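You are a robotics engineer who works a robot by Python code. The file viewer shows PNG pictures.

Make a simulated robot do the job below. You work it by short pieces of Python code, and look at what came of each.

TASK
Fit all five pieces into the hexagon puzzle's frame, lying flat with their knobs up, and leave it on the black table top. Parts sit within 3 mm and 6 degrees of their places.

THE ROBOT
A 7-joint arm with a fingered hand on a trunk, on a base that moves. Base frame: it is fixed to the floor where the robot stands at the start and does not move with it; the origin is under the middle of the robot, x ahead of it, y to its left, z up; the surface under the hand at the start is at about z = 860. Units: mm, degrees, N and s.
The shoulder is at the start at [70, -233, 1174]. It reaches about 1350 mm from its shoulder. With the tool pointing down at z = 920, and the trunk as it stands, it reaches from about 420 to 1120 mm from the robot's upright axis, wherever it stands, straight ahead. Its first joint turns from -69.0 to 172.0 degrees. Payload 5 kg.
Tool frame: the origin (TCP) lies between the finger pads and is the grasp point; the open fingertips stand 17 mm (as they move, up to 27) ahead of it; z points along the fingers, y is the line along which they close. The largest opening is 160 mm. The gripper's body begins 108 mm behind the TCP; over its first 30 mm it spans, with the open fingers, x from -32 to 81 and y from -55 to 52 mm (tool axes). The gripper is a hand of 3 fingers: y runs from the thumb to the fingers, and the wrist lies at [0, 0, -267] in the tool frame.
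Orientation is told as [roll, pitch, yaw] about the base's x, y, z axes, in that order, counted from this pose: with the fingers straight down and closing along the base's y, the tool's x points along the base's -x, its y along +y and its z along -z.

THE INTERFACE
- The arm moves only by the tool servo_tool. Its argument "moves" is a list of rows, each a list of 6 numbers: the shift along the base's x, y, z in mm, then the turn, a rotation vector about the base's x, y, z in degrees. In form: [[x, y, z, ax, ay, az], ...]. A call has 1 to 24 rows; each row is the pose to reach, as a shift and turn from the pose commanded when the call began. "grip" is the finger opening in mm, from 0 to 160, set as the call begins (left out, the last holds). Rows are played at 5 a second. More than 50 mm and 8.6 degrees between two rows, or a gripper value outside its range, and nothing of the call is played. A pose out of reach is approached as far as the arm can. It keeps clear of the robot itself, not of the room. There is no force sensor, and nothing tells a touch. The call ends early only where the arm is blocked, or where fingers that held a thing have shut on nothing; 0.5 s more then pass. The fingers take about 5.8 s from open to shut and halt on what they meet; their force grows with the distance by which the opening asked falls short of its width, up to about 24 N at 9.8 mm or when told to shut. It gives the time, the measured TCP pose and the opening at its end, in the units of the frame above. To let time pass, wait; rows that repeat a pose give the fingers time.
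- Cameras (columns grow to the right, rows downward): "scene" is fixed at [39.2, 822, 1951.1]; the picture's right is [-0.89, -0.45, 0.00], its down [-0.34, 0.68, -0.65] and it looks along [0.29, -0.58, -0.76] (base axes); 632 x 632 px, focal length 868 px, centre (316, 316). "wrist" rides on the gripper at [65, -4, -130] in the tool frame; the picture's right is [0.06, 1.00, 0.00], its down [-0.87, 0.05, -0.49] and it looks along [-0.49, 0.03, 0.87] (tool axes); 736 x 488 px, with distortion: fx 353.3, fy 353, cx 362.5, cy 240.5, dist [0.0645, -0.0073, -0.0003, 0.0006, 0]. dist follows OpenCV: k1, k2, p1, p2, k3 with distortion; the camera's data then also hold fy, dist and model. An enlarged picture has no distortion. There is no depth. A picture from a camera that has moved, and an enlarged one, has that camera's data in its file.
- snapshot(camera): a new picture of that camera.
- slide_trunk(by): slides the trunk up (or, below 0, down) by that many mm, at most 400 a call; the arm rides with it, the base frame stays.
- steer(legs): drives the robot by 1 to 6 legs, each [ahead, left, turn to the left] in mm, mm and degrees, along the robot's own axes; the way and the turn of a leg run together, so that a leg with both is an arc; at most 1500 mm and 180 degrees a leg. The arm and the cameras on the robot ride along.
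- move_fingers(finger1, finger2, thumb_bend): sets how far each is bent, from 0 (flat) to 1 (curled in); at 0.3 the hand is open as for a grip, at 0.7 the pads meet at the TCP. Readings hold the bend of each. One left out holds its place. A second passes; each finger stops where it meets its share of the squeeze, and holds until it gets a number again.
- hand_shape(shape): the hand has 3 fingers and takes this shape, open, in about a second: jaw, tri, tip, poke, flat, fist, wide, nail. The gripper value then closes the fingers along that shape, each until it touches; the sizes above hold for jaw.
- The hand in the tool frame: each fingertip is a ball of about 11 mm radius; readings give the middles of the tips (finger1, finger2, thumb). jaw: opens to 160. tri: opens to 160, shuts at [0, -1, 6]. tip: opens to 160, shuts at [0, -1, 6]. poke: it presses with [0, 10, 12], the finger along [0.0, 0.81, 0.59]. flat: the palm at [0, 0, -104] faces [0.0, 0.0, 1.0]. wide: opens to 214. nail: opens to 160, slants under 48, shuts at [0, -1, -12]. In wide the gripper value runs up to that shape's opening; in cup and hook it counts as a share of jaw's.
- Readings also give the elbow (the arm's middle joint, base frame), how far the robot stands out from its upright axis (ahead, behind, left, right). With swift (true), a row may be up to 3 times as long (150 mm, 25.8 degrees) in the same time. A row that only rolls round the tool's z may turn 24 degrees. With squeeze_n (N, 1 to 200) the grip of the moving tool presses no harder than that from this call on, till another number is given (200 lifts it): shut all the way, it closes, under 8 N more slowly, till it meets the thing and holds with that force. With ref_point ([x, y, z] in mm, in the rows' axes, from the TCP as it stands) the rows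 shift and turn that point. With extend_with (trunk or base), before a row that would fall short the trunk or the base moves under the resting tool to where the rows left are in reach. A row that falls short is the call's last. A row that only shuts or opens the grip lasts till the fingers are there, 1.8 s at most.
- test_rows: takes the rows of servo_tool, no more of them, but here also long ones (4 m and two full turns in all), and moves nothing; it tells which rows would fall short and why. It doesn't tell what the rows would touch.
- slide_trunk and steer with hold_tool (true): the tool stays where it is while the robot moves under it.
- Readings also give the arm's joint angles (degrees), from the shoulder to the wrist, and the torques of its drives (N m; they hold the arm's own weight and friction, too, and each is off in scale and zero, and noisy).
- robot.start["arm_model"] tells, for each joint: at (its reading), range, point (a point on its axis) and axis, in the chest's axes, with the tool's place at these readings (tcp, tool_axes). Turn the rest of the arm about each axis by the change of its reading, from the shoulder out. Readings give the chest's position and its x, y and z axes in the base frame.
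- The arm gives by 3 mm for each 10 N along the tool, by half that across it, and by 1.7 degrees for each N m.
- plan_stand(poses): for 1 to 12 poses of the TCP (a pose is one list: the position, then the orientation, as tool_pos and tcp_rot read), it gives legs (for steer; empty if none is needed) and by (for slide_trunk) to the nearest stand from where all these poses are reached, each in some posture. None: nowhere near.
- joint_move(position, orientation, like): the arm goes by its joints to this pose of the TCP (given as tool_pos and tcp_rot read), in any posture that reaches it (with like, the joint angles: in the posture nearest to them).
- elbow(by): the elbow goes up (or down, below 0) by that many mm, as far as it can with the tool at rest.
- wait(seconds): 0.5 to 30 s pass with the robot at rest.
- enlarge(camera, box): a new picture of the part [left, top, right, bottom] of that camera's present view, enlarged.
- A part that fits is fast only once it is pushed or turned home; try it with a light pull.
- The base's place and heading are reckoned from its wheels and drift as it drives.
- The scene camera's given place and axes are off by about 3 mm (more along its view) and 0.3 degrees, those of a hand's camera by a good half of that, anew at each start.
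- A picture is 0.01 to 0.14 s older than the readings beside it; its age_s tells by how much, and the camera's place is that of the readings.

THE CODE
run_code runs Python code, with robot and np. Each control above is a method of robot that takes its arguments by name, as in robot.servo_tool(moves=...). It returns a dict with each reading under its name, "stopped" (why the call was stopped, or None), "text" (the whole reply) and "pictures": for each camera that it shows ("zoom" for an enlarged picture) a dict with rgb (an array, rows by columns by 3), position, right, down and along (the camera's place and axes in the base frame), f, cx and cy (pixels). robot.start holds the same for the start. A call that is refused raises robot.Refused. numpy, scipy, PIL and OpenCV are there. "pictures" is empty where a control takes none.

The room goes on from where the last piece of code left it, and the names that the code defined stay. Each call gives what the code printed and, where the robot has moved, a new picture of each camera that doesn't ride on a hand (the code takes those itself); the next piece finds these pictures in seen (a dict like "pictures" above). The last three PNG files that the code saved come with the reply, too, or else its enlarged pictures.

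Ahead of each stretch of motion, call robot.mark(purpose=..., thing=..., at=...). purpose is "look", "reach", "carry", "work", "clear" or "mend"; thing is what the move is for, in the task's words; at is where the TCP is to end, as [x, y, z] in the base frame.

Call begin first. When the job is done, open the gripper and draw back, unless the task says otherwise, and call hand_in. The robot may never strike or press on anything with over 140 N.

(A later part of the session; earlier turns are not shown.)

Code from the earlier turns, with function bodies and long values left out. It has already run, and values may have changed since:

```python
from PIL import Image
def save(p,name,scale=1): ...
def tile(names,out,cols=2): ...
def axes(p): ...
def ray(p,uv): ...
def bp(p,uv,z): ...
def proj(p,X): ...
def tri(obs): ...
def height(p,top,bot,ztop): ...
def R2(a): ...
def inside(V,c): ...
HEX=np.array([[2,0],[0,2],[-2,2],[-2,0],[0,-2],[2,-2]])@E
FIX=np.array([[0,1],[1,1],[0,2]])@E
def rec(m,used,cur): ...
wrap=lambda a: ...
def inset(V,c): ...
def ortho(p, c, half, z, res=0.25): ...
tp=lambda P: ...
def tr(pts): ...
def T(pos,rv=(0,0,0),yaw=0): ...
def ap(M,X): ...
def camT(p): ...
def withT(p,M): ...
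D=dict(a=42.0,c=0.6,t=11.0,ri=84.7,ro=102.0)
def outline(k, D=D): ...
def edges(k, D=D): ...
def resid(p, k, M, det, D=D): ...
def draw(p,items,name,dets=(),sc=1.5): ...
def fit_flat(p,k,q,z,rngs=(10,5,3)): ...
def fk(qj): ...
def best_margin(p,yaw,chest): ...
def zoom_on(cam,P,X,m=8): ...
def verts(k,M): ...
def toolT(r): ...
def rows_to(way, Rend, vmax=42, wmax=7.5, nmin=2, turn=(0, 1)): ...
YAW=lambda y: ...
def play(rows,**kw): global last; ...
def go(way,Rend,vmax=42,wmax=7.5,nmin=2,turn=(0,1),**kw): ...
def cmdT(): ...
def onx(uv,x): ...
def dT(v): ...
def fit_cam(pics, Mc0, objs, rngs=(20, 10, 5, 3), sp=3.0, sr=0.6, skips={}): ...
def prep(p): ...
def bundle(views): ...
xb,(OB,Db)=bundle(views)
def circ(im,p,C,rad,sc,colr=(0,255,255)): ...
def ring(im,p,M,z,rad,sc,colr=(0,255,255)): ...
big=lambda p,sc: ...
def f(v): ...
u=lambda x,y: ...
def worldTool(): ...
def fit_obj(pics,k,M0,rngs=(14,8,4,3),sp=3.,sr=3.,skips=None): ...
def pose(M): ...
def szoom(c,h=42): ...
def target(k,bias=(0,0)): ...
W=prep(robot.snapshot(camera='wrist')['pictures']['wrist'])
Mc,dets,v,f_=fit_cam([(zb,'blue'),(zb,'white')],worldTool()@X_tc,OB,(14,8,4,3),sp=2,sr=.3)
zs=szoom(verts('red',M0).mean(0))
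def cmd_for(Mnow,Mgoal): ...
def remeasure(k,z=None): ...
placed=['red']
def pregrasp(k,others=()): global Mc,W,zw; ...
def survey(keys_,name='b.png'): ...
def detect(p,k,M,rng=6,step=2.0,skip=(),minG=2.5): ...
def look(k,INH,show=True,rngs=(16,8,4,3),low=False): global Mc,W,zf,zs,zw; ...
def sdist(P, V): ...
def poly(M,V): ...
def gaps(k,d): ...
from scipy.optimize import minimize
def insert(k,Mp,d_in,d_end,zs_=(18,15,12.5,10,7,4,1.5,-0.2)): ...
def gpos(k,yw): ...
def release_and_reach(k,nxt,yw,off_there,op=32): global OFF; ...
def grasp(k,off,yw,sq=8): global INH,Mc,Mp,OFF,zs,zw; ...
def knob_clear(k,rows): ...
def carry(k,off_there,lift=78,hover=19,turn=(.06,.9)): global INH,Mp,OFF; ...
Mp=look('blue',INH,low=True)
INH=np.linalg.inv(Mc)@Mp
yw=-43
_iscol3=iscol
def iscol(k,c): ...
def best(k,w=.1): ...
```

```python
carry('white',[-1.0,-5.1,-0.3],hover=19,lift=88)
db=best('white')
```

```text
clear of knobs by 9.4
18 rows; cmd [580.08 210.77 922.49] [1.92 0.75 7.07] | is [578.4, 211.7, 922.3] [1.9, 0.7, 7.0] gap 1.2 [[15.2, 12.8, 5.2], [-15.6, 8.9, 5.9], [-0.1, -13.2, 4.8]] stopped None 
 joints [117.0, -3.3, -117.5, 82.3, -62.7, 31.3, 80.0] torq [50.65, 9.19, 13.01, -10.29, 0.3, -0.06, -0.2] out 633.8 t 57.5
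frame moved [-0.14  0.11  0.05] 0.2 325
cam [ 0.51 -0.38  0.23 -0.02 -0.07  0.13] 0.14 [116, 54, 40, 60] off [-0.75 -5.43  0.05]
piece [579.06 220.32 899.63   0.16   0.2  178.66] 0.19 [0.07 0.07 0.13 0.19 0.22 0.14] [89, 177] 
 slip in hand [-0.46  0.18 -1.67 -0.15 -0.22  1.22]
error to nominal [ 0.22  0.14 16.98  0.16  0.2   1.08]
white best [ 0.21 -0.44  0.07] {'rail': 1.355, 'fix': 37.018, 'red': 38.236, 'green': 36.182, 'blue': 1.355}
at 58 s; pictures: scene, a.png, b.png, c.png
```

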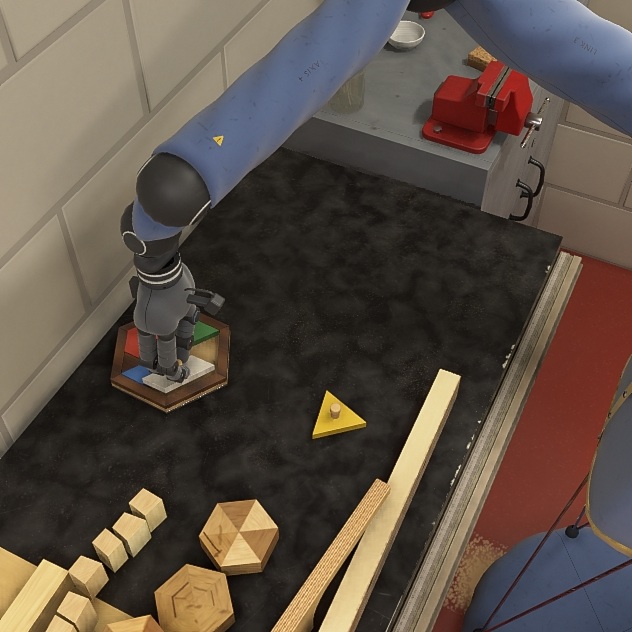

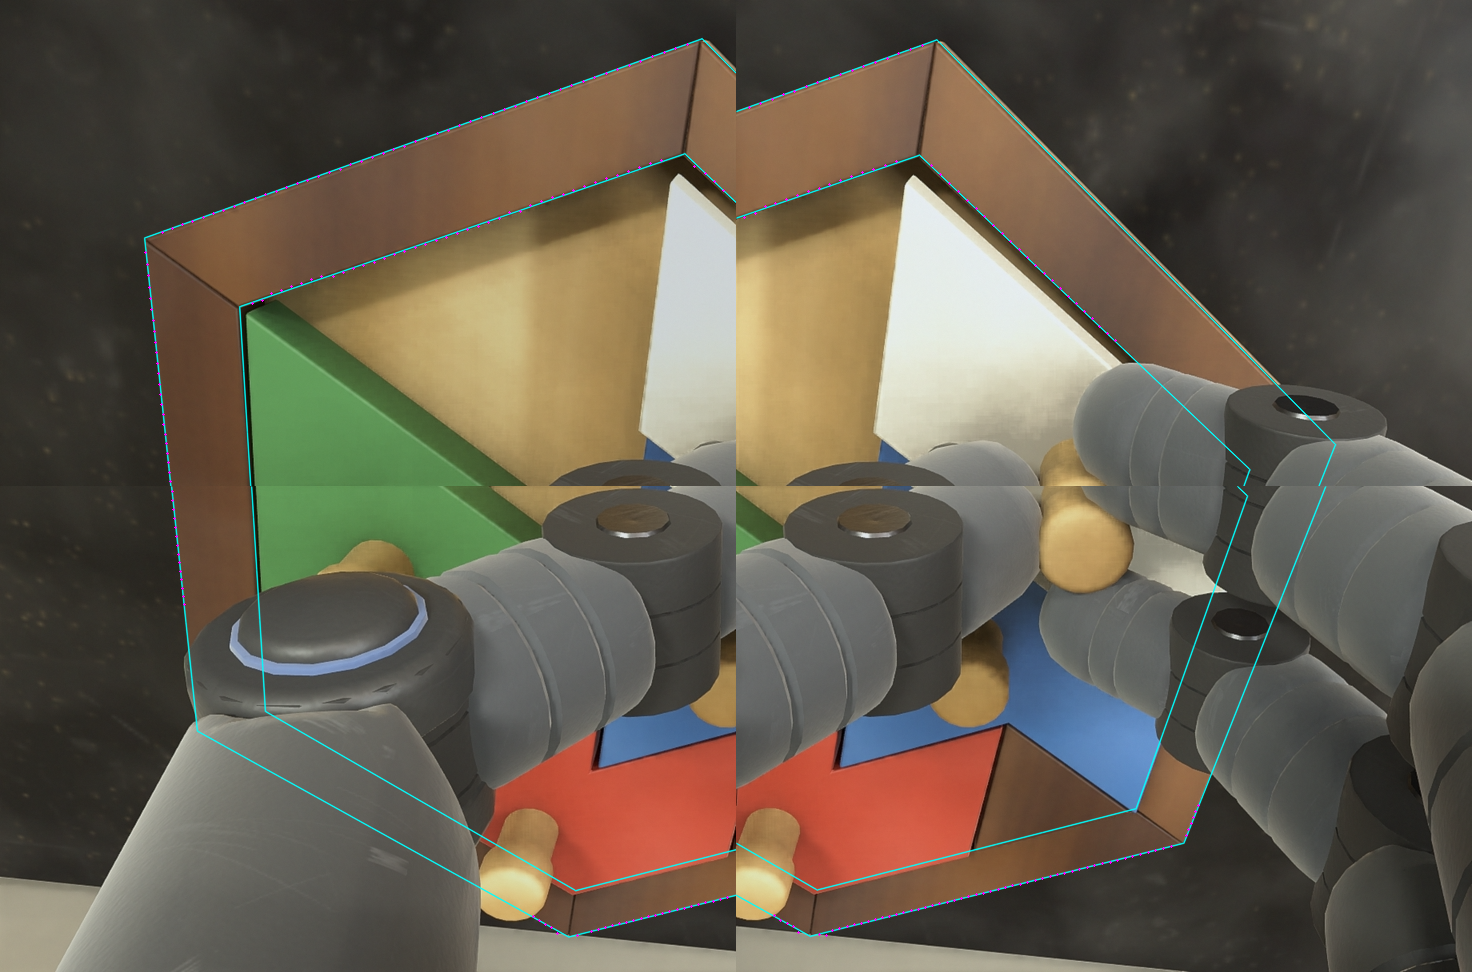

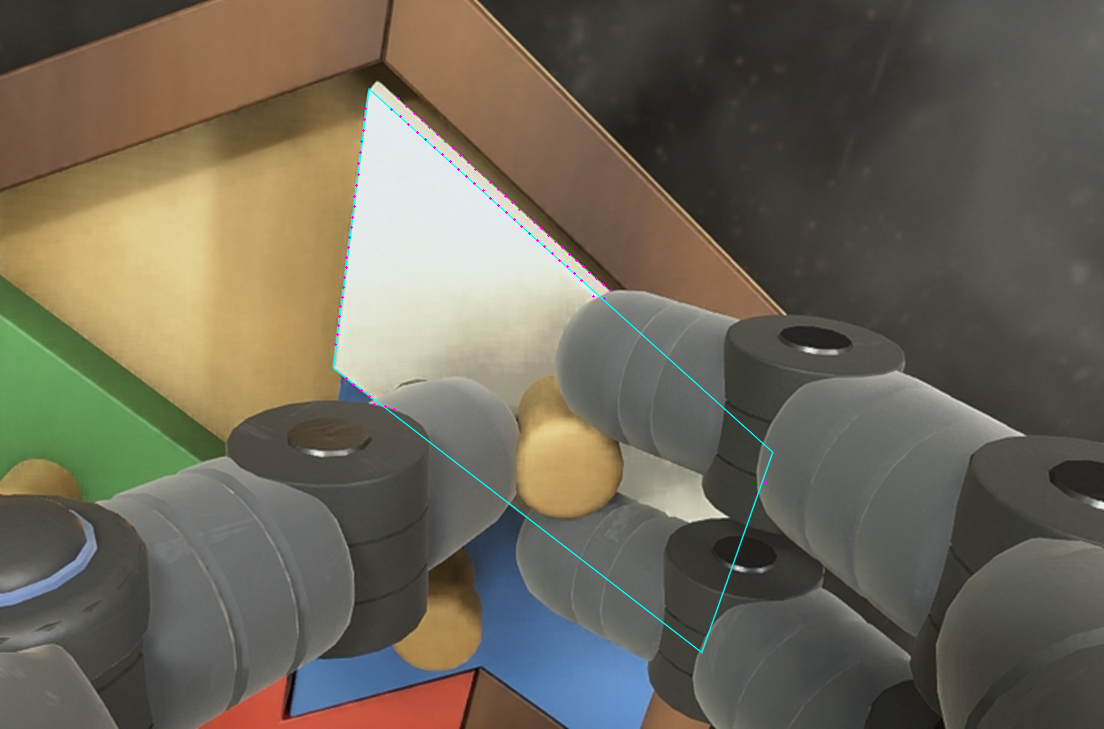

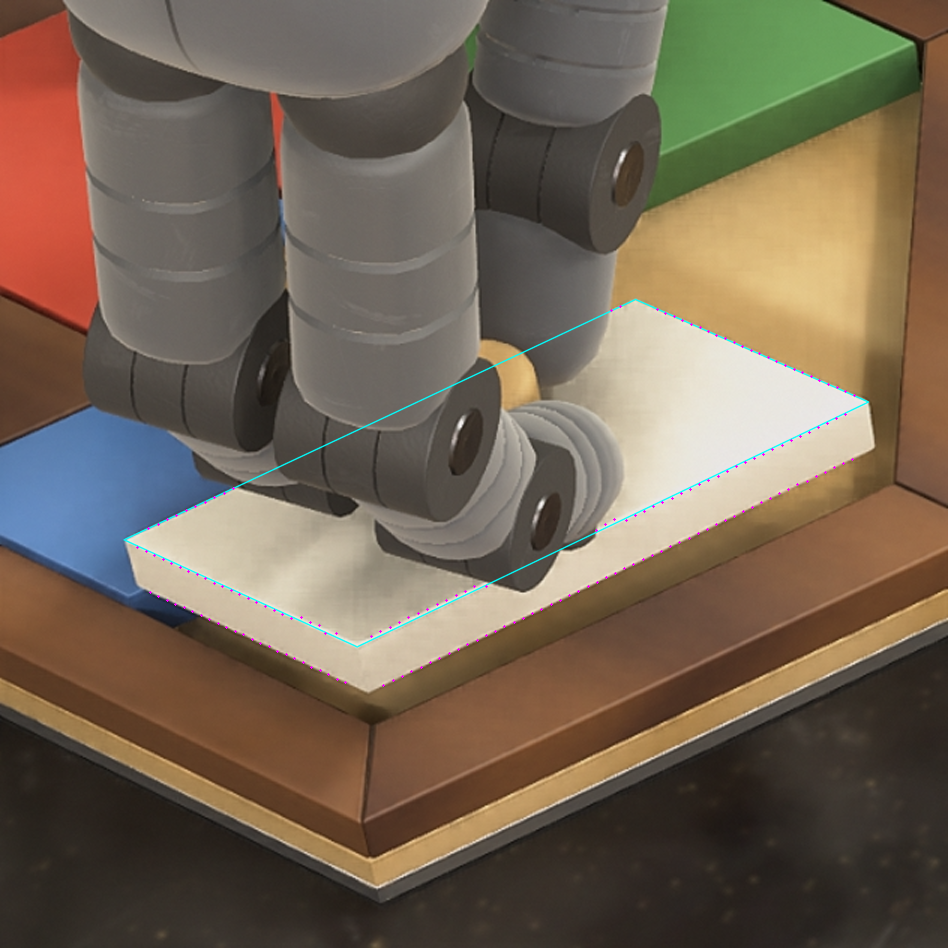

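```python
play(insert('white',Mp,[.2,-.45,0],[.6,.8,0],zs_=(15,13,10.5,8,5.5,3,1,0)))
Mp=look('white',INH,low=True);INH=np.linalg.inv(Mc)@Mp
```

```text
8 rows; cmd [580.3  211.46 905.53] [1.74 0.57 5.99] | is [578.1, 213.3, 906.2] [1.8, 0.8, 6.0] gap 1.2 [[15.2, 12.8, 5.2], [-15.6, 8.9, 5.9], [-0.1, -13.2, 4.8]] stopped None 
 joints [115.7, -3.3, -117.5, 82.3, -62.5, 30.0, 81.0] torq [50.18, 7.48, 11.1, -9.45, 0.16, -0.03, -0.22] out 633.8 t 59.6
frame moved [-0.05  0.07  0.03] 0.16 306
cam [ 0.75  0.11 -0.42  0.15 -0.06  0.12] 0.13 [110, 29, 49, 61] off [-0.46 -5.62 -0.57]
piece [578.64 221.28 884.05   0.02  -0.35 177.86] 0.13 [0.1  0.07 0.15 0.19 0.26 0.17] [34, 100] 
 slip in hand [ 0.45 -0.09  0.77 -0.06  0.52  0.27]
error to nominal [-0.21  1.09  1.4   0.02 -0.35  0.28]
at 60 s; pictures: scene, a.png, b.png, c.png
```

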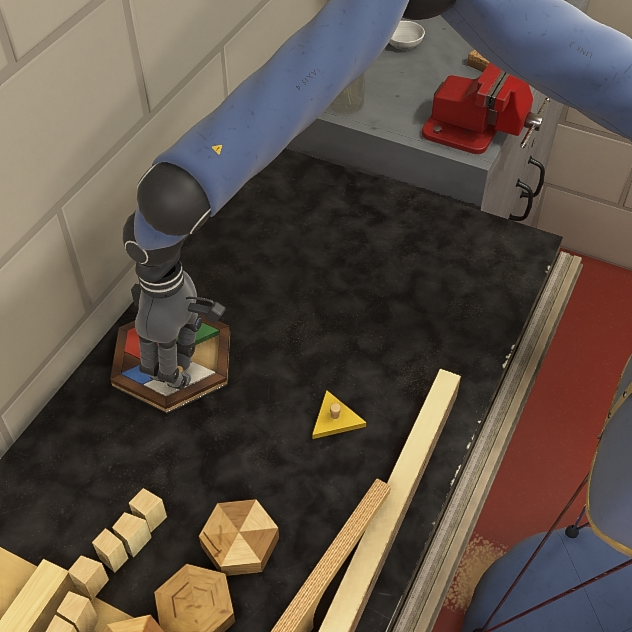

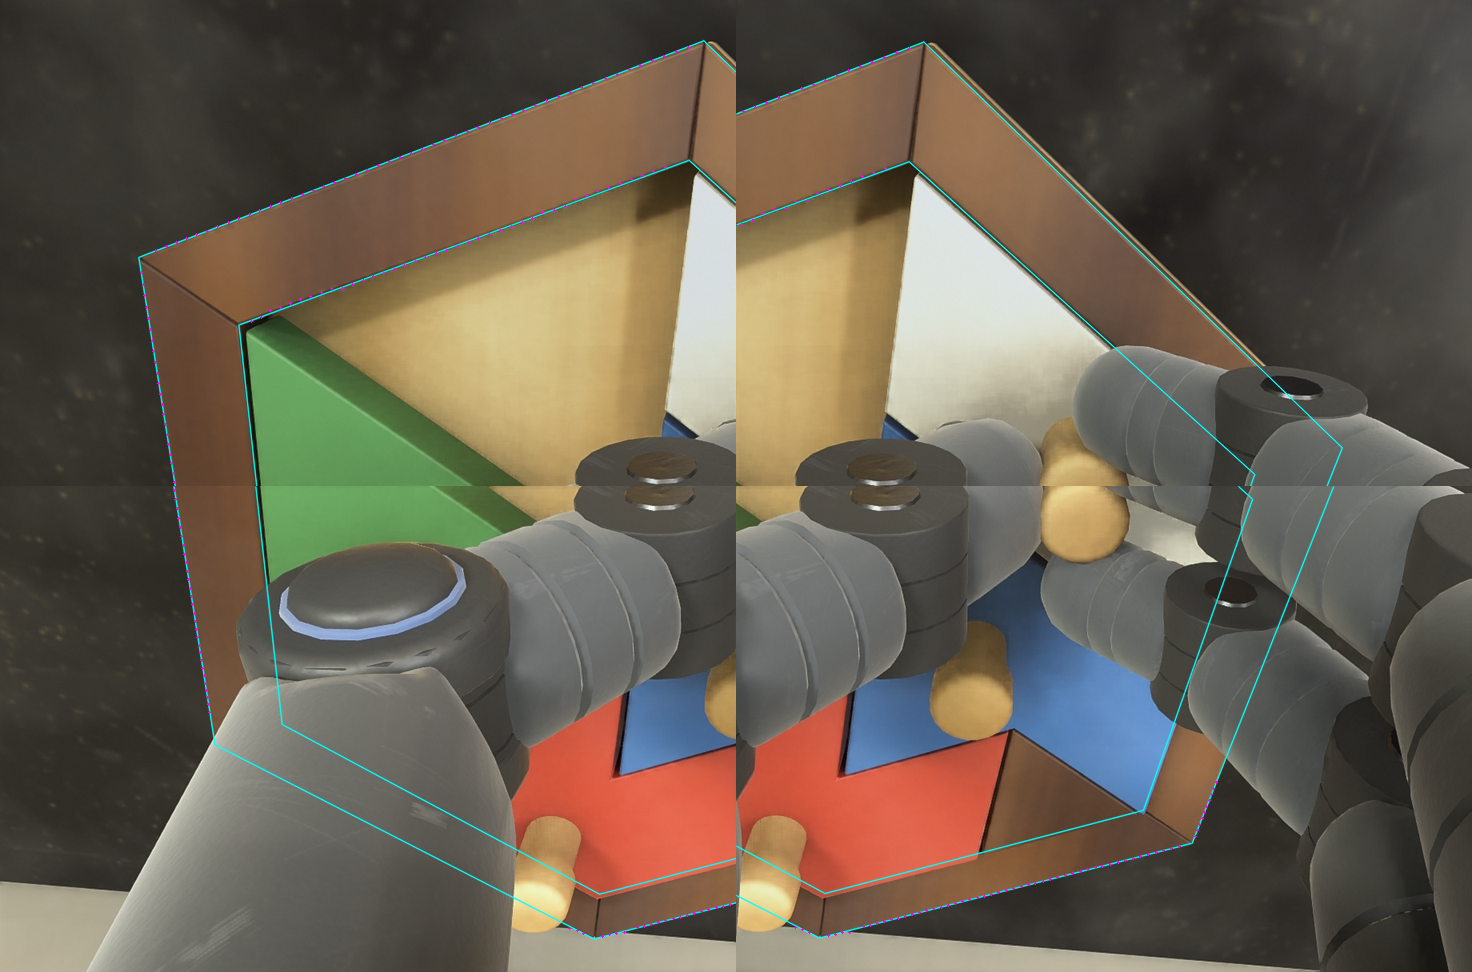

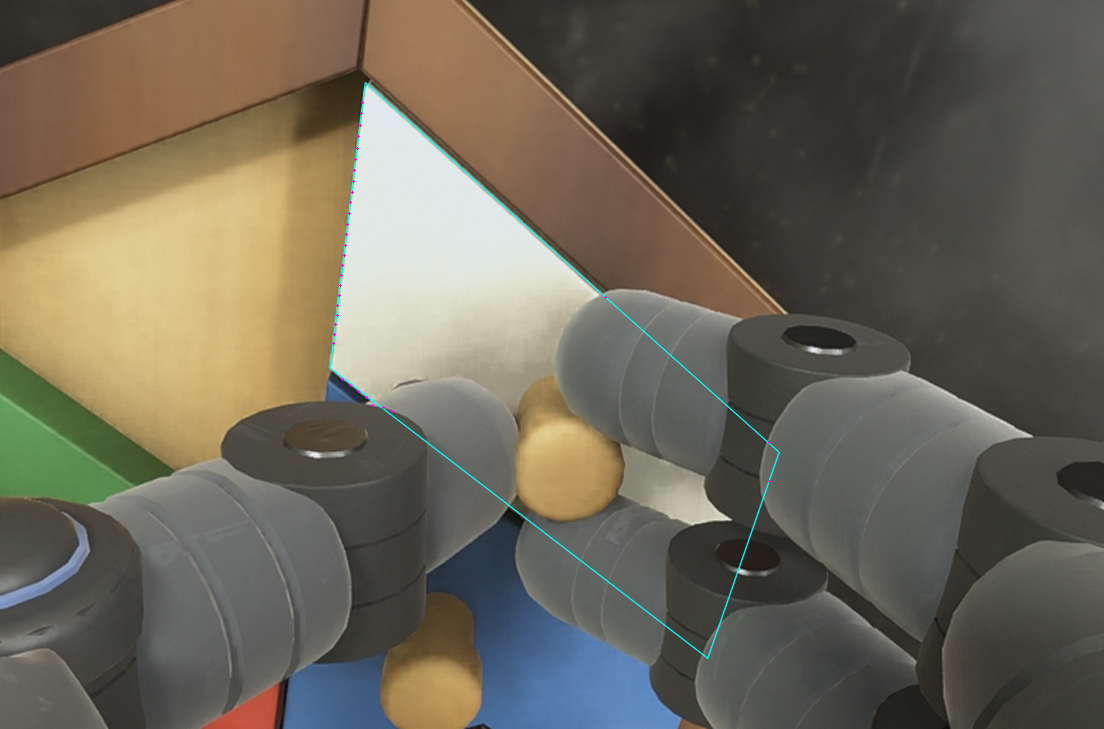

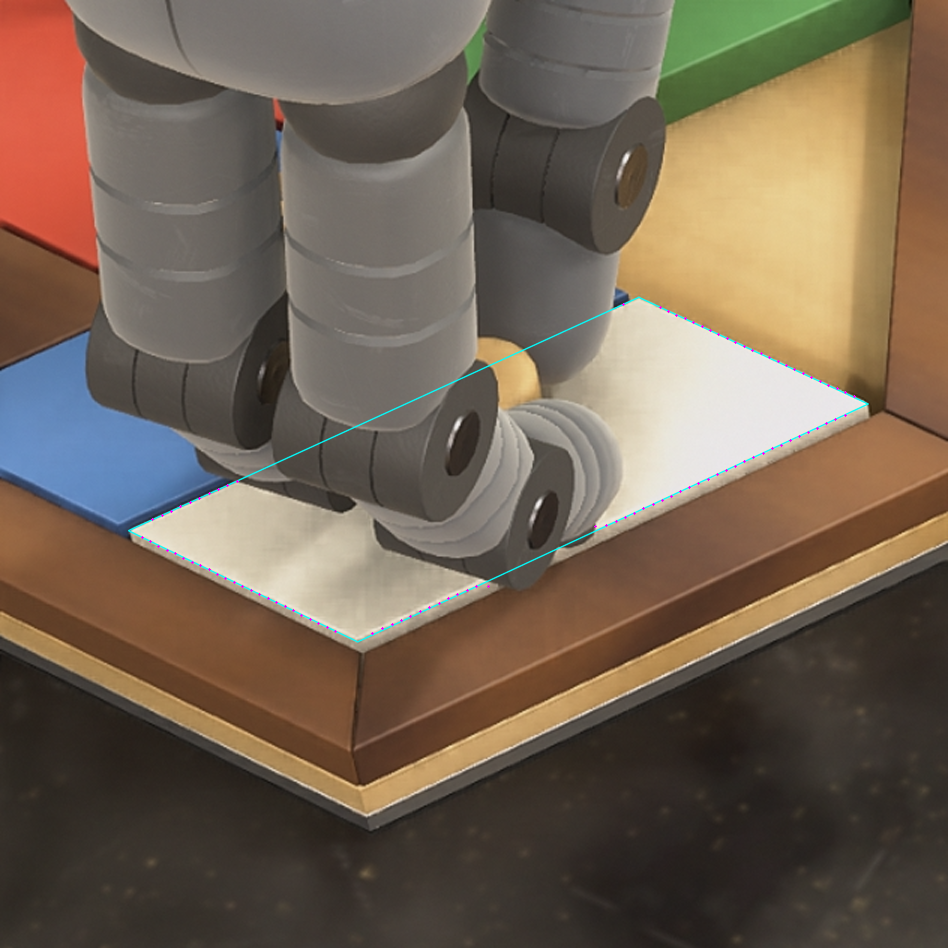

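```python
play([[0,0,-0.9,0,0,0]])
release_and_reach('white','yellow',49,[-1.0,-4.8,.2]);yw=49
off=pregrasp('yellow')
survey(placed)
db=best('yellow')
```

```text
1 rows; cmd [580.3  211.46 904.63] [1.74 0.57 5.99] | is [578.7, 213.9, 906.1] [1.8, 0.7, 5.9] gap 1.2 [[15.2, 12.8, 5.2], [-15.6, 8.9, 5.9], [-0.1, -13.2, 4.8]] stopped None 
 joints [115.7, -3.3, -117.6, 82.3, -62.5, 29.9, 81.0] torq [50.45, 7.18, 11.46, -8.26, 0.14, 0.12, -0.14] out 634.8 t 60.0
yellow scene [341.4  168.23 101.6 ] shift [ 0.03 -0.04  0.  ] 0.02 53
Traceback (most recent call last):
  File "code41", line 2, in <module>
    release_and_reach('white','yellow',49,[-1.0,-4.8,.2]);yw=49
    ~~~~~~~~~~~~~~~~~^^^^^^^^^^^^^^^^^^^^^^^^^^^^^^^^^^^^
  File "code31", line 6, in release_and_reach
    assert n_>60 and np.abs(q-pose(OB[nxt])[[0,1,5]]).max()<1.5
           ^^^^^^^^^^^^^^^^^^^^^^^^^^^^^^^^^^^^^^^^^^^^^^^^^^^^
AssertionError
at 60 s; pictures: scene, 236_zoom.png
```

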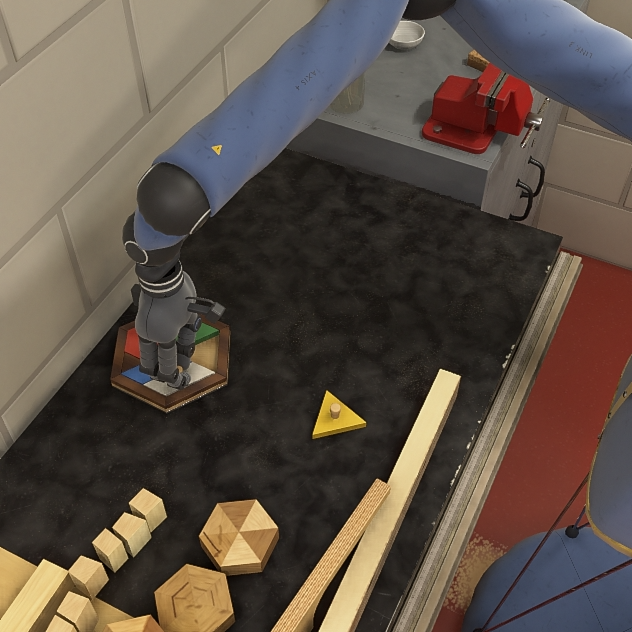

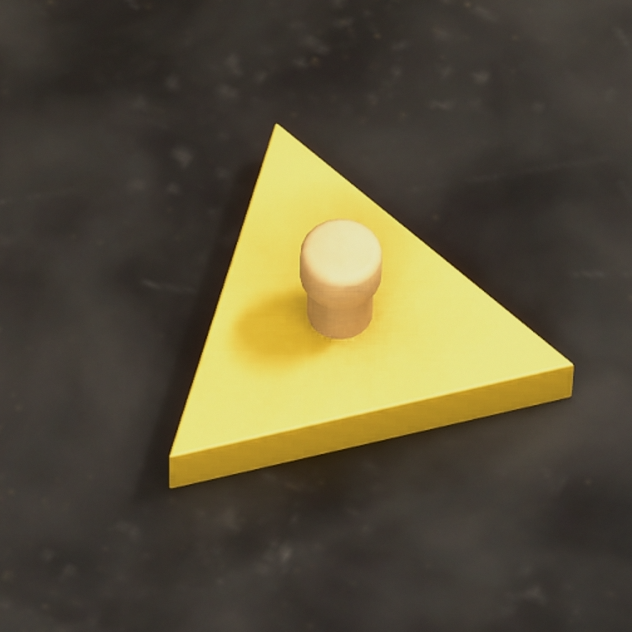

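```python
_iscol4=iscol
def iscol(k,c):
    if k=='yellow':
        r,g,b=c[...,0],c[...,1],c[...,2]
        return ((g-b>85)|((g>2.7*b)&(r>60)))&(g>.72*r)&(r>.93*g)
    return _iscol4(k,c)
release_and_reach('white','yellow',49,[-1.0,-4.8,.2]);yw=49
off=pregrasp('yellow')
survey(placed)
db=best('yellow')
```

```text
yellow scene [341.37 168.26 101.61] shift [ 0.   -0.01  0.01] 0.04 154
1 rows; cmd [580.3  211.46 904.63] [1.74 0.57 5.99] | is [578.5, 213.5, 905.1] [1.8, 0.9, 6.0] gap 30.8 [[15.3, 28.0, 7.1], [-15.7, 26.2, 6.2], [0.0, -28.8, 5.0]] stopped None 
 joints [115.6, -3.3, -117.6, 82.3, -62.5, 29.9, 81.0] torq [51.2, 7.29, 12.23, -8.38, 0.15, 0.07, -0.09] out 634.8 t 61.3
12 rows; cmd [343.48 160.64 917.47] [-0.  0. 49.] | is [342.8, 161.4, 917.3] [0.0, 0.3, 49.0] gap 30.8 [[15.3, 28.0, 7.1], [-15.7, 26.2, 6.2], [0.0, -28.8, 5.0]] stopped None 
 joints [124.3, 2.4, -112.0, 117.4, -56.8, 21.6, 65.7] torq [39.84, 7.2, 11.7, -6.58, -0.02, 0.16, -0.09] out 437.8 t 64.1
yellow scene [341.39 168.3  101.63] shift [0.02 0.03 0.03] 0.06 104
[-0.35 -0.87 -0.9   0.01  0.03 -0.06] 0.1 [135] knob in tool [-1.33  4.55 46.84] off [-0.47 -3.65 -0.14]
frame moved [-0.04  0.08  0.06] 0.19 420
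red off nominal [ 0.81 -0.48 -0.39] 0.09 108
green off nominal [-0.73  0.51 -0.38] 0.03 153
blue off nominal [1.17 0.44 0.08] 0.12 147
white off nominal [ 0.38 -0.28 -0.06] 0.05 140
yellow best [ 1.73 -0.69 -0.37] {'rail': 0.86, 'fix': 43.58, 'red': 1.06, 'green': 0.86, 'blue': 2.049, 'white': 1.127}
at 64 s; pictures: scene, a.png, b.png
```

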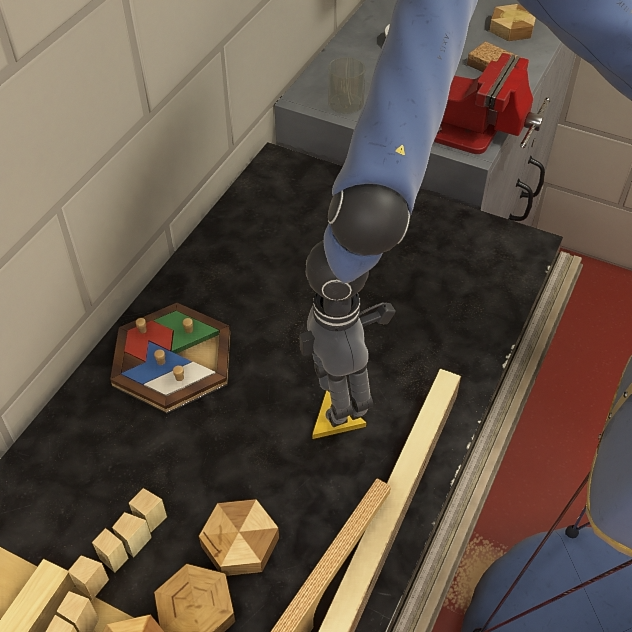

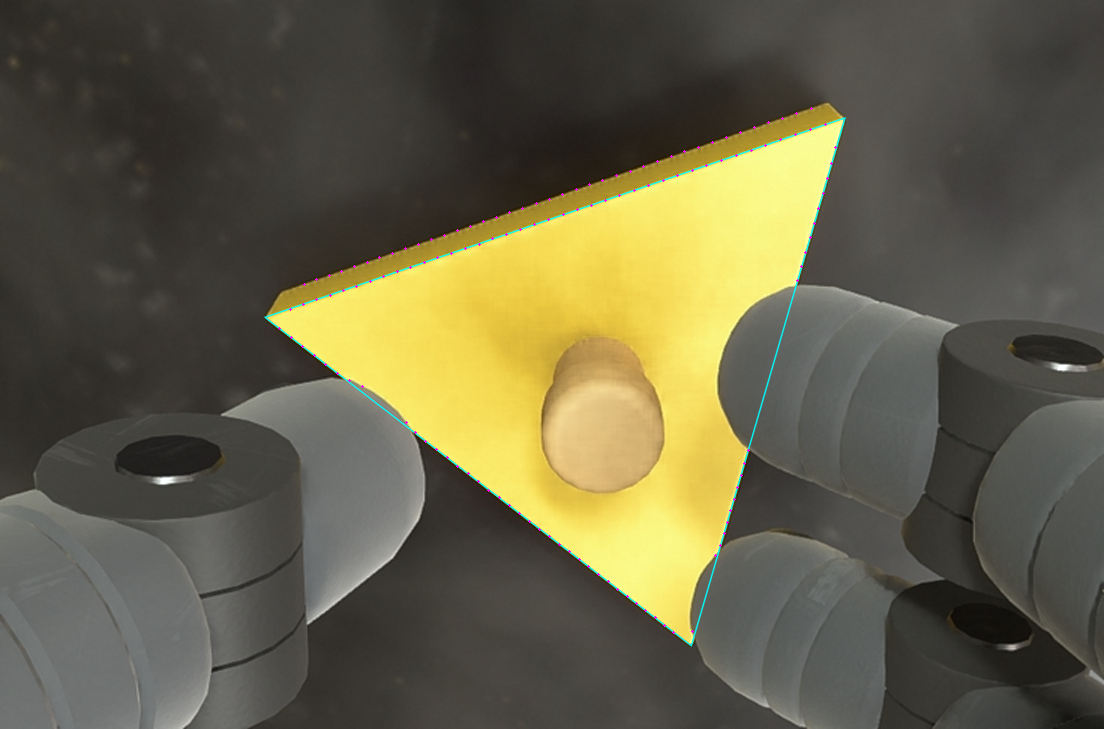

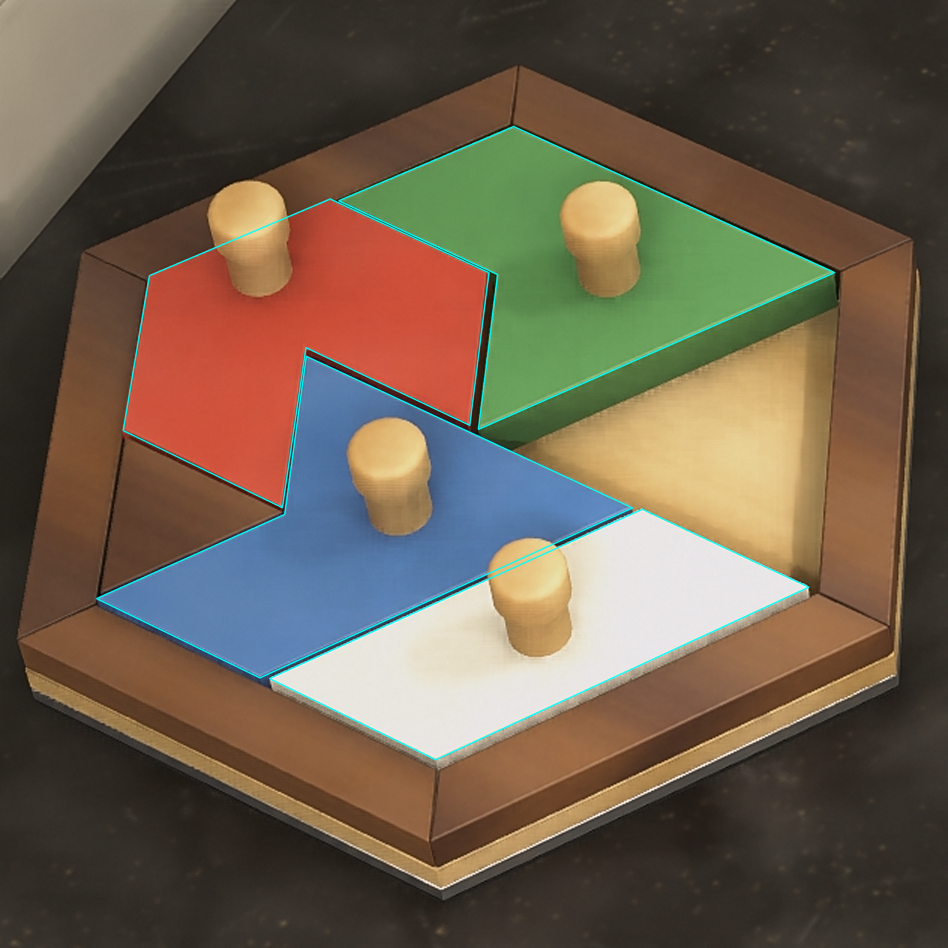

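```python
def dense(V): return np.vstack([a+(b-a)*np.array([0,.02,.05,.25,.5,.75,.95,.98])[:,None] for a,b in zip(V,np.roll(V,-1,0))])
def gaps(k,d):
    tgt=OB['frame']@target(k);M=T([d[0],d[1],0])@tgt@T([0,0,0],yaw=d[2]);V=poly(M,outline(k))
    out={'rail':(-sdist(V,poly(OB['frame'],HEX/2*D['ri']))).min()}
    obs={'fix':poly(OB['frame'],inset(FIX*D['a'],D['c']))};obs.update({j:poly(OB[j],outline(j)) for j in placed if j!=k})
    for j,U in obs.items(): out[j]=min(sdist(dense(V),U).min(),sdist(dense(U),V).min())
    return {j:round(float(v),3) for j,v in out.items()}
db=best('yellow')
grasp('yellow',off,yw)
```

```text
yellow best [-0.6   0.24 -0.06] {'rail': 0.518, 'fix': 43.925, 'red': 3.226, 'green': 0.518, 'blue': 1.216, 'white': 0.518}
3 rows; cmd [344.01 161.79 893.13] [-0.  0. 49.] | is [341.4, 162.3, 893.9] [-0.2, 0.1, 49.0] gap 30.8 [[15.3, 28.0, 7.1], [-15.7, 26.2, 6.2], [0.0, -28.8, 5.0]] stopped None 
 joints [122.4, 1.8, -112.9, 117.5, -56.5, 19.0, 65.9] torq [41.88, 7.01, 11.68, -6.45, -0.01, -0.02, -0.27] out 447.8 t 65.0
1 rows; cmd [344.01 161.79 893.13] [-0.  0. 49.] | is [341.5, 162.5, 894.1] [-0.2, 0.1, 49.0] gap 2.8 [[15.4, 8.7, 4.8], [-14.9, 13.9, 6.5], [0.2, -10.6, 3.9]] stopped None 
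 joints [122.4, 1.8, -112.9, 117.5, -56.5, 19.0, 65.9] torq [40.56, 8.37, 11.12, -5.97, -0.01, 0.09, -0.17] out 447.8 t 66.7
held [340.85 169.39 871.39  -2.24  -1.71 100.16] moved [-0.52  1.12  0.63 -2.24 -1.71 -1.44] 0.05 [124, 143] in tool [-0.6   5.33 21.87]
at 67 s; pictures: scene, a.png, b.png
```

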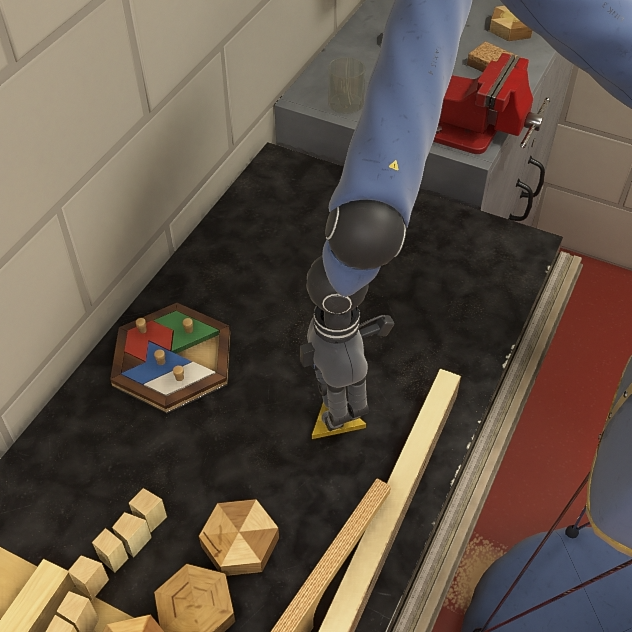

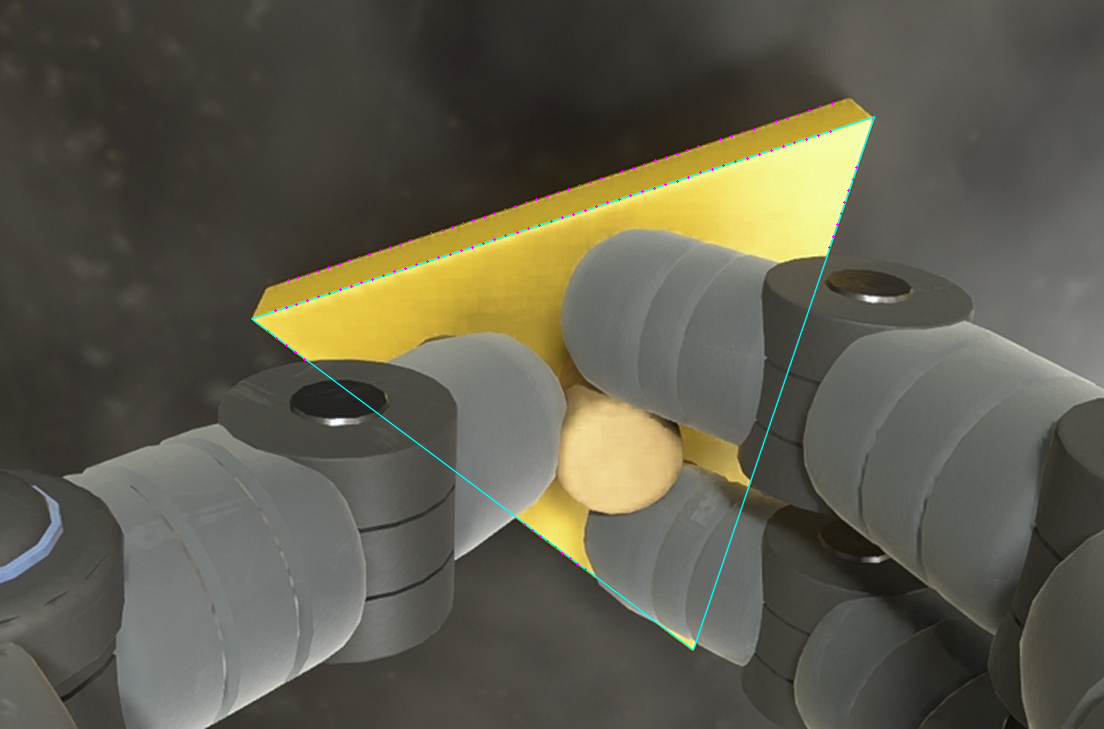

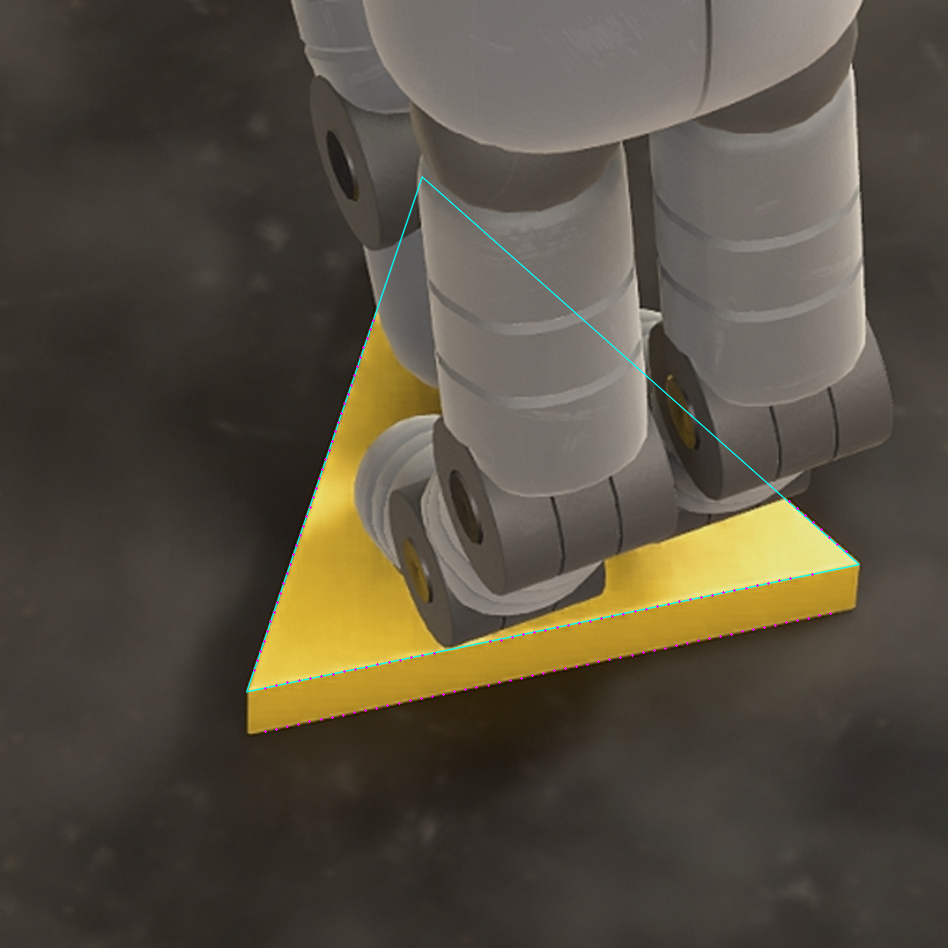

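```python
ZS={j:szoom(verts(j,OB[j]).mean(0)) for j in placed}
carry('yellow',[-0.9,-5.3,0.0],hover=19,lift=72)
```

```text
clear of knobs by 15.4
11 rows; cmd [575.28 147.86 923.23] [ 2.76 -0.57  6.37] | is [573.0, 148.1, 921.5] [2.5, -0.6, 6.6] gap 2.8 [[15.4, 8.7, 4.8], [-14.9, 13.9, 6.5], [0.2, -10.6, 3.9]] stopped None 
 joints [118.2, 3.8, -118.0, 90.2, -60.9, 27.8, 80.8] torq [49.32, 4.55, 12.34, -9.18, 0.14, 0.11, -0.26] out 622.8 t 69.4
frame moved [0.01 0.   0.1 ] 0.21 319
cam [-1.09 -0.17 -0.57  0.07 -0.07 -0.22] 0.07 [14, 49, 62, 34] off [-0.53 -3.92 -0.26]
piece [575.68 157.87 902.36  -0.4    0.4   58.39] 0.13 [0.03 0.08 0.1  0.12 0.15 0.05] [126, 161] 
 slip in hand [-0.34  0.03  0.47  0.18  0.38  0.65]
error to nominal [-0.6  -1.72 19.71 -0.39  0.4   0.81]
at 69 s; pictures: scene, a.png, b.png, c.png
```

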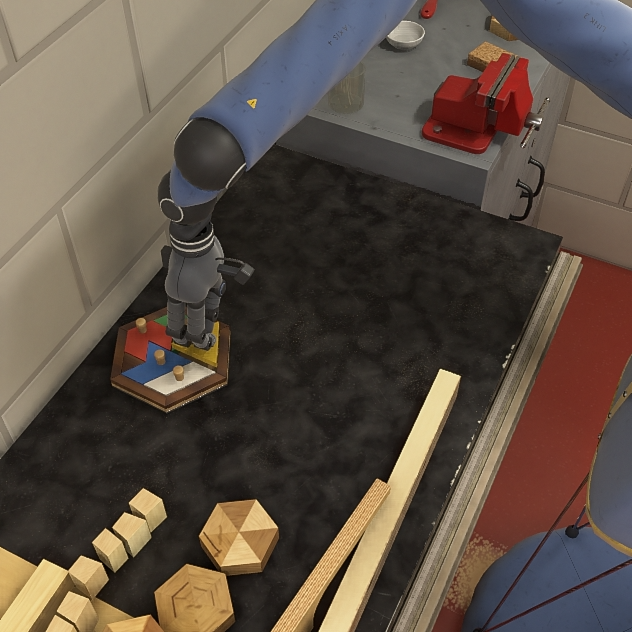

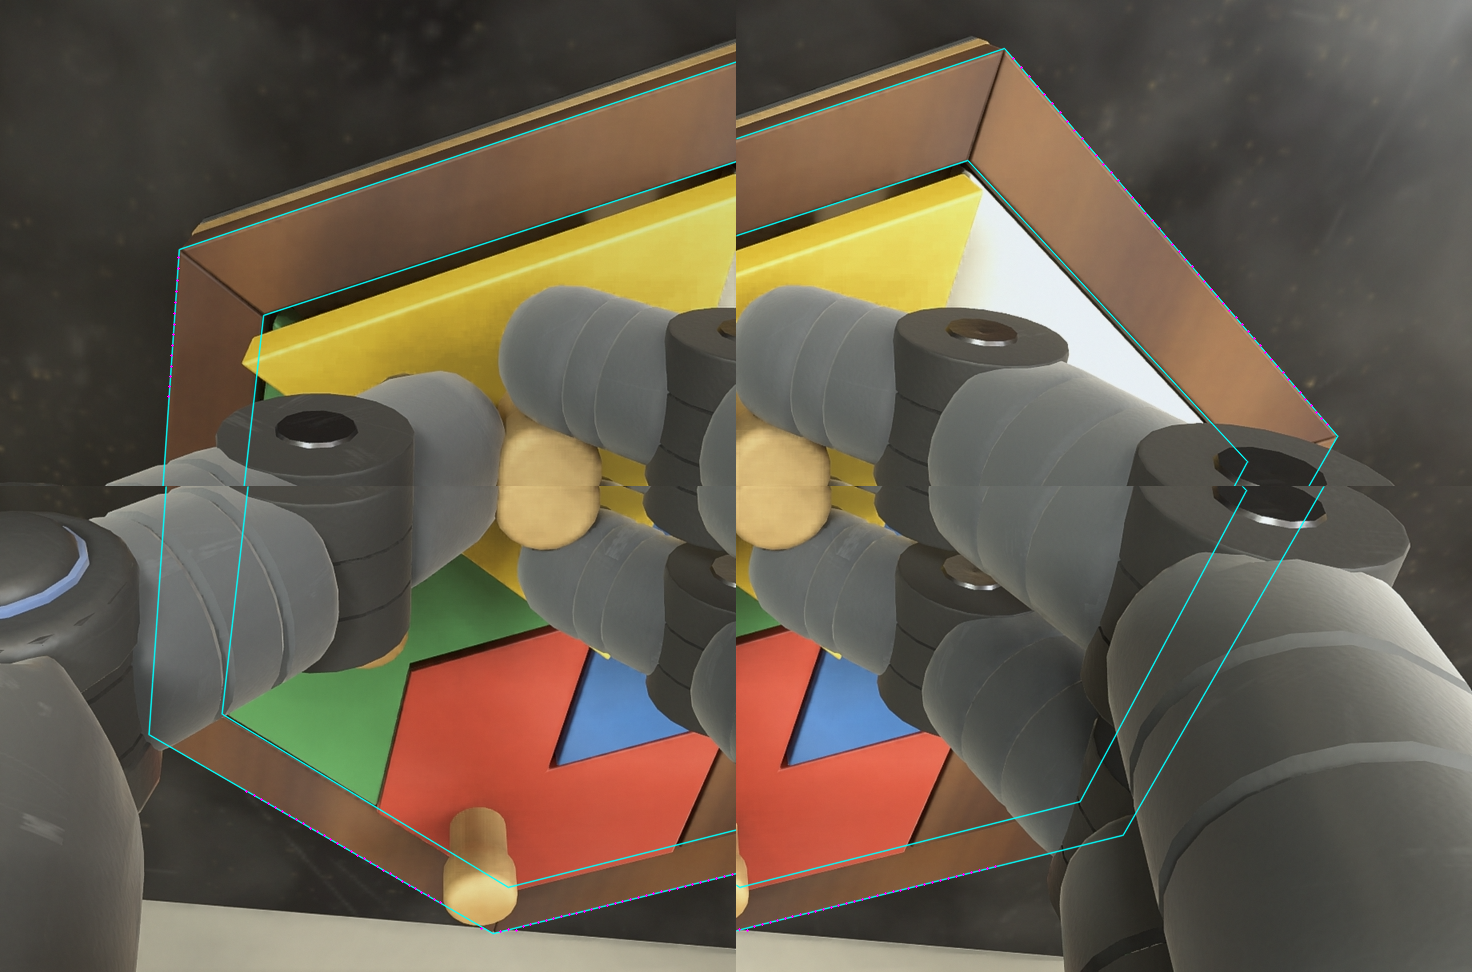

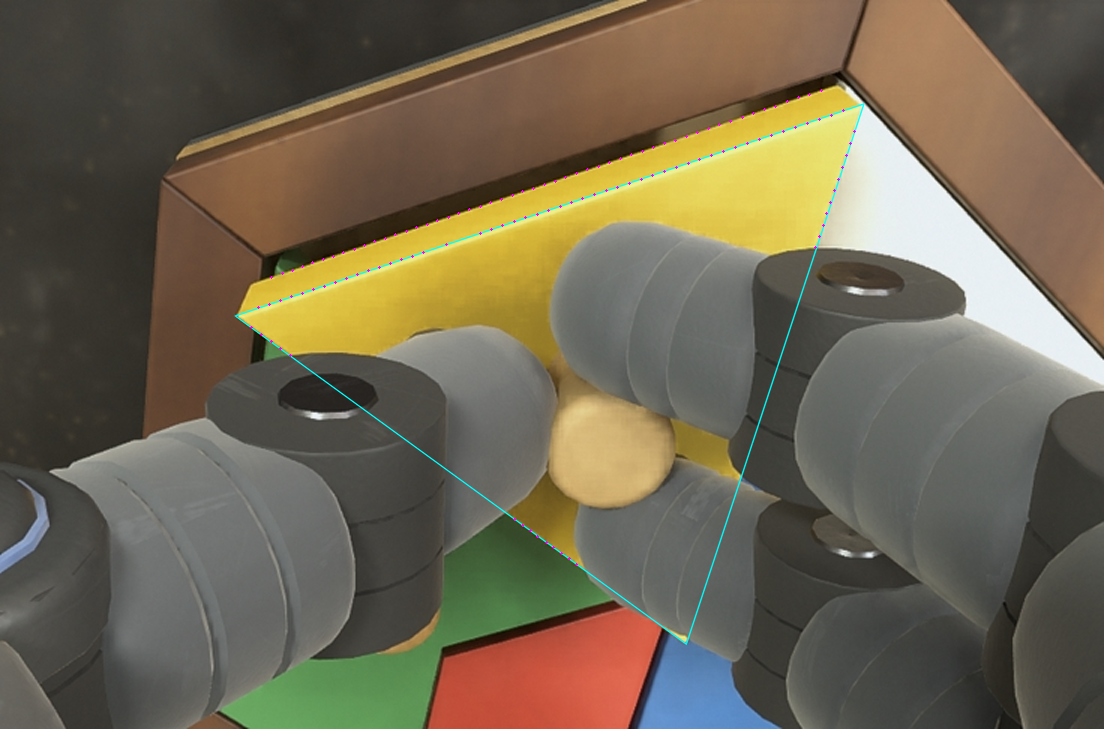

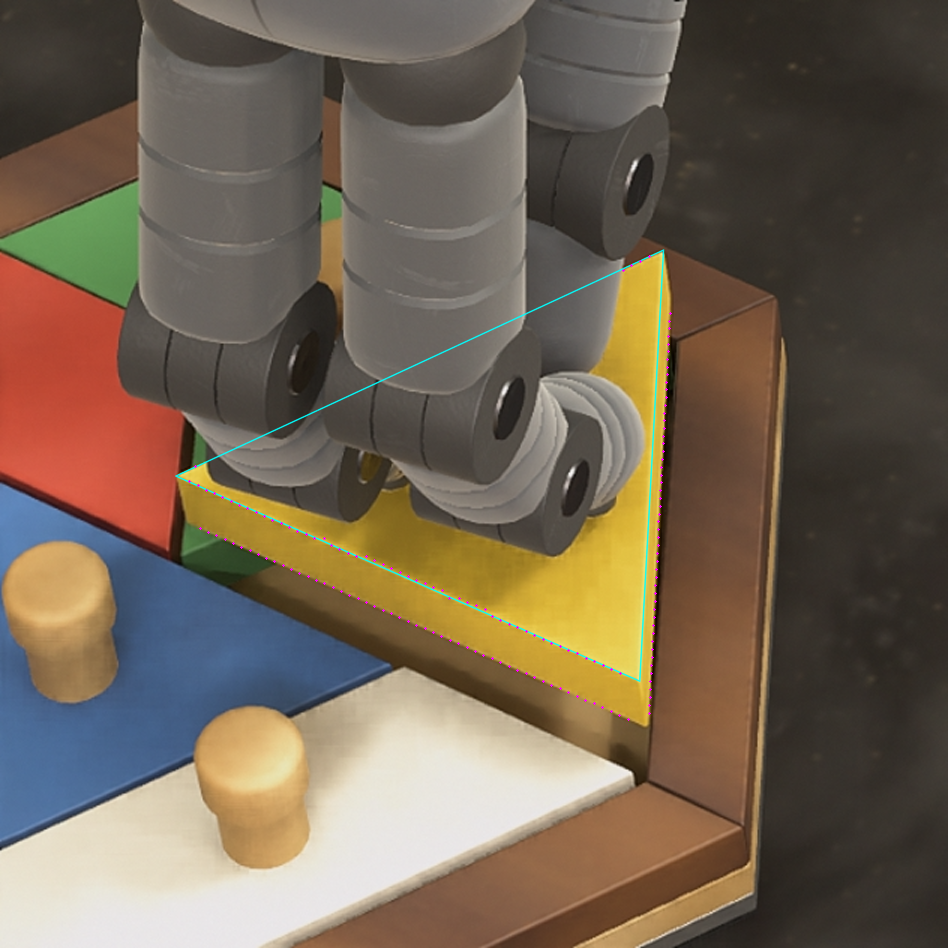

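```python
play(insert('yellow',Mp,db,db,zs_=(17,14.5,13.4)))
Mp=look('yellow',INH);INH=np.linalg.inv(Mc)@Mp
def corner_views(M):
    V=ap(M,np.c_[outline('yellow'),-D['t']*np.ones(3)]);names=[];out=[]
    for i,v in enumerate(V):
        u,w=proj(withT(W,Mc),v)[0]
        z=withT(prep(robot.enlarge(camera='wrist',box=[int(u-60),int(w-40),int(u+60),int(w+40)])['pictures']['zoom']),Mc);out.append(z)
        draw(z,[('frame',OB['frame']),('yellow',M)]+[(j,OB[j]) for j in placed],f'q{i}.png',sc=1);save(z,f'r{i}.png');names+=[f'q{i}.png',f'r{i}.png']
    tile(names,'b.png');return out
cv=corner_views(Mp)
draw(zs,[('yellow',Mp),('frame',OB['frame'])],'c.png');Image.open('a.png').save('a2.png')
```

```text
3 rows; cmd [575.07 149.67 916.89] [ 3.11 -1.01  5.49] | is [573.9, 149.9, 917.5] [2.9, -0.9, 5.6] gap 2.8 [[15.4, 8.7, 4.8], [-14.9, 13.9, 6.5], [0.2, -10.6, 3.9]] stopped None 
 joints [117.6, 3.8, -117.7, 90.6, -60.7, 26.6, 82.1] torq [49.43, 4.88, 12.1, -8.72, 0.37, 0.07, -0.29] out 620.8 t 70.3
frame moved [-0.11 -0.07  0.11] 0.18 333
cam [-0.36  0.33 -0.41  0.13 -0.15 -0.21] 0.12 [100, 86, 62, 35] off [-0.8  -4.49 -0.32]
piece [576.01 160.42 895.89  -0.18  -0.    57.43] 0.14 [0.03 0.08 0.11 0.14 0.16 0.06] [129, 137] 
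 slip in hand [ 0.07 -0.01 -0.22 -0.1   0.06 -0.04]
error to nominal [-0.27  0.83 13.24 -0.18 -0.   -0.15]
at 70 s; pictures: scene, b.png, c.png, a2.png
```

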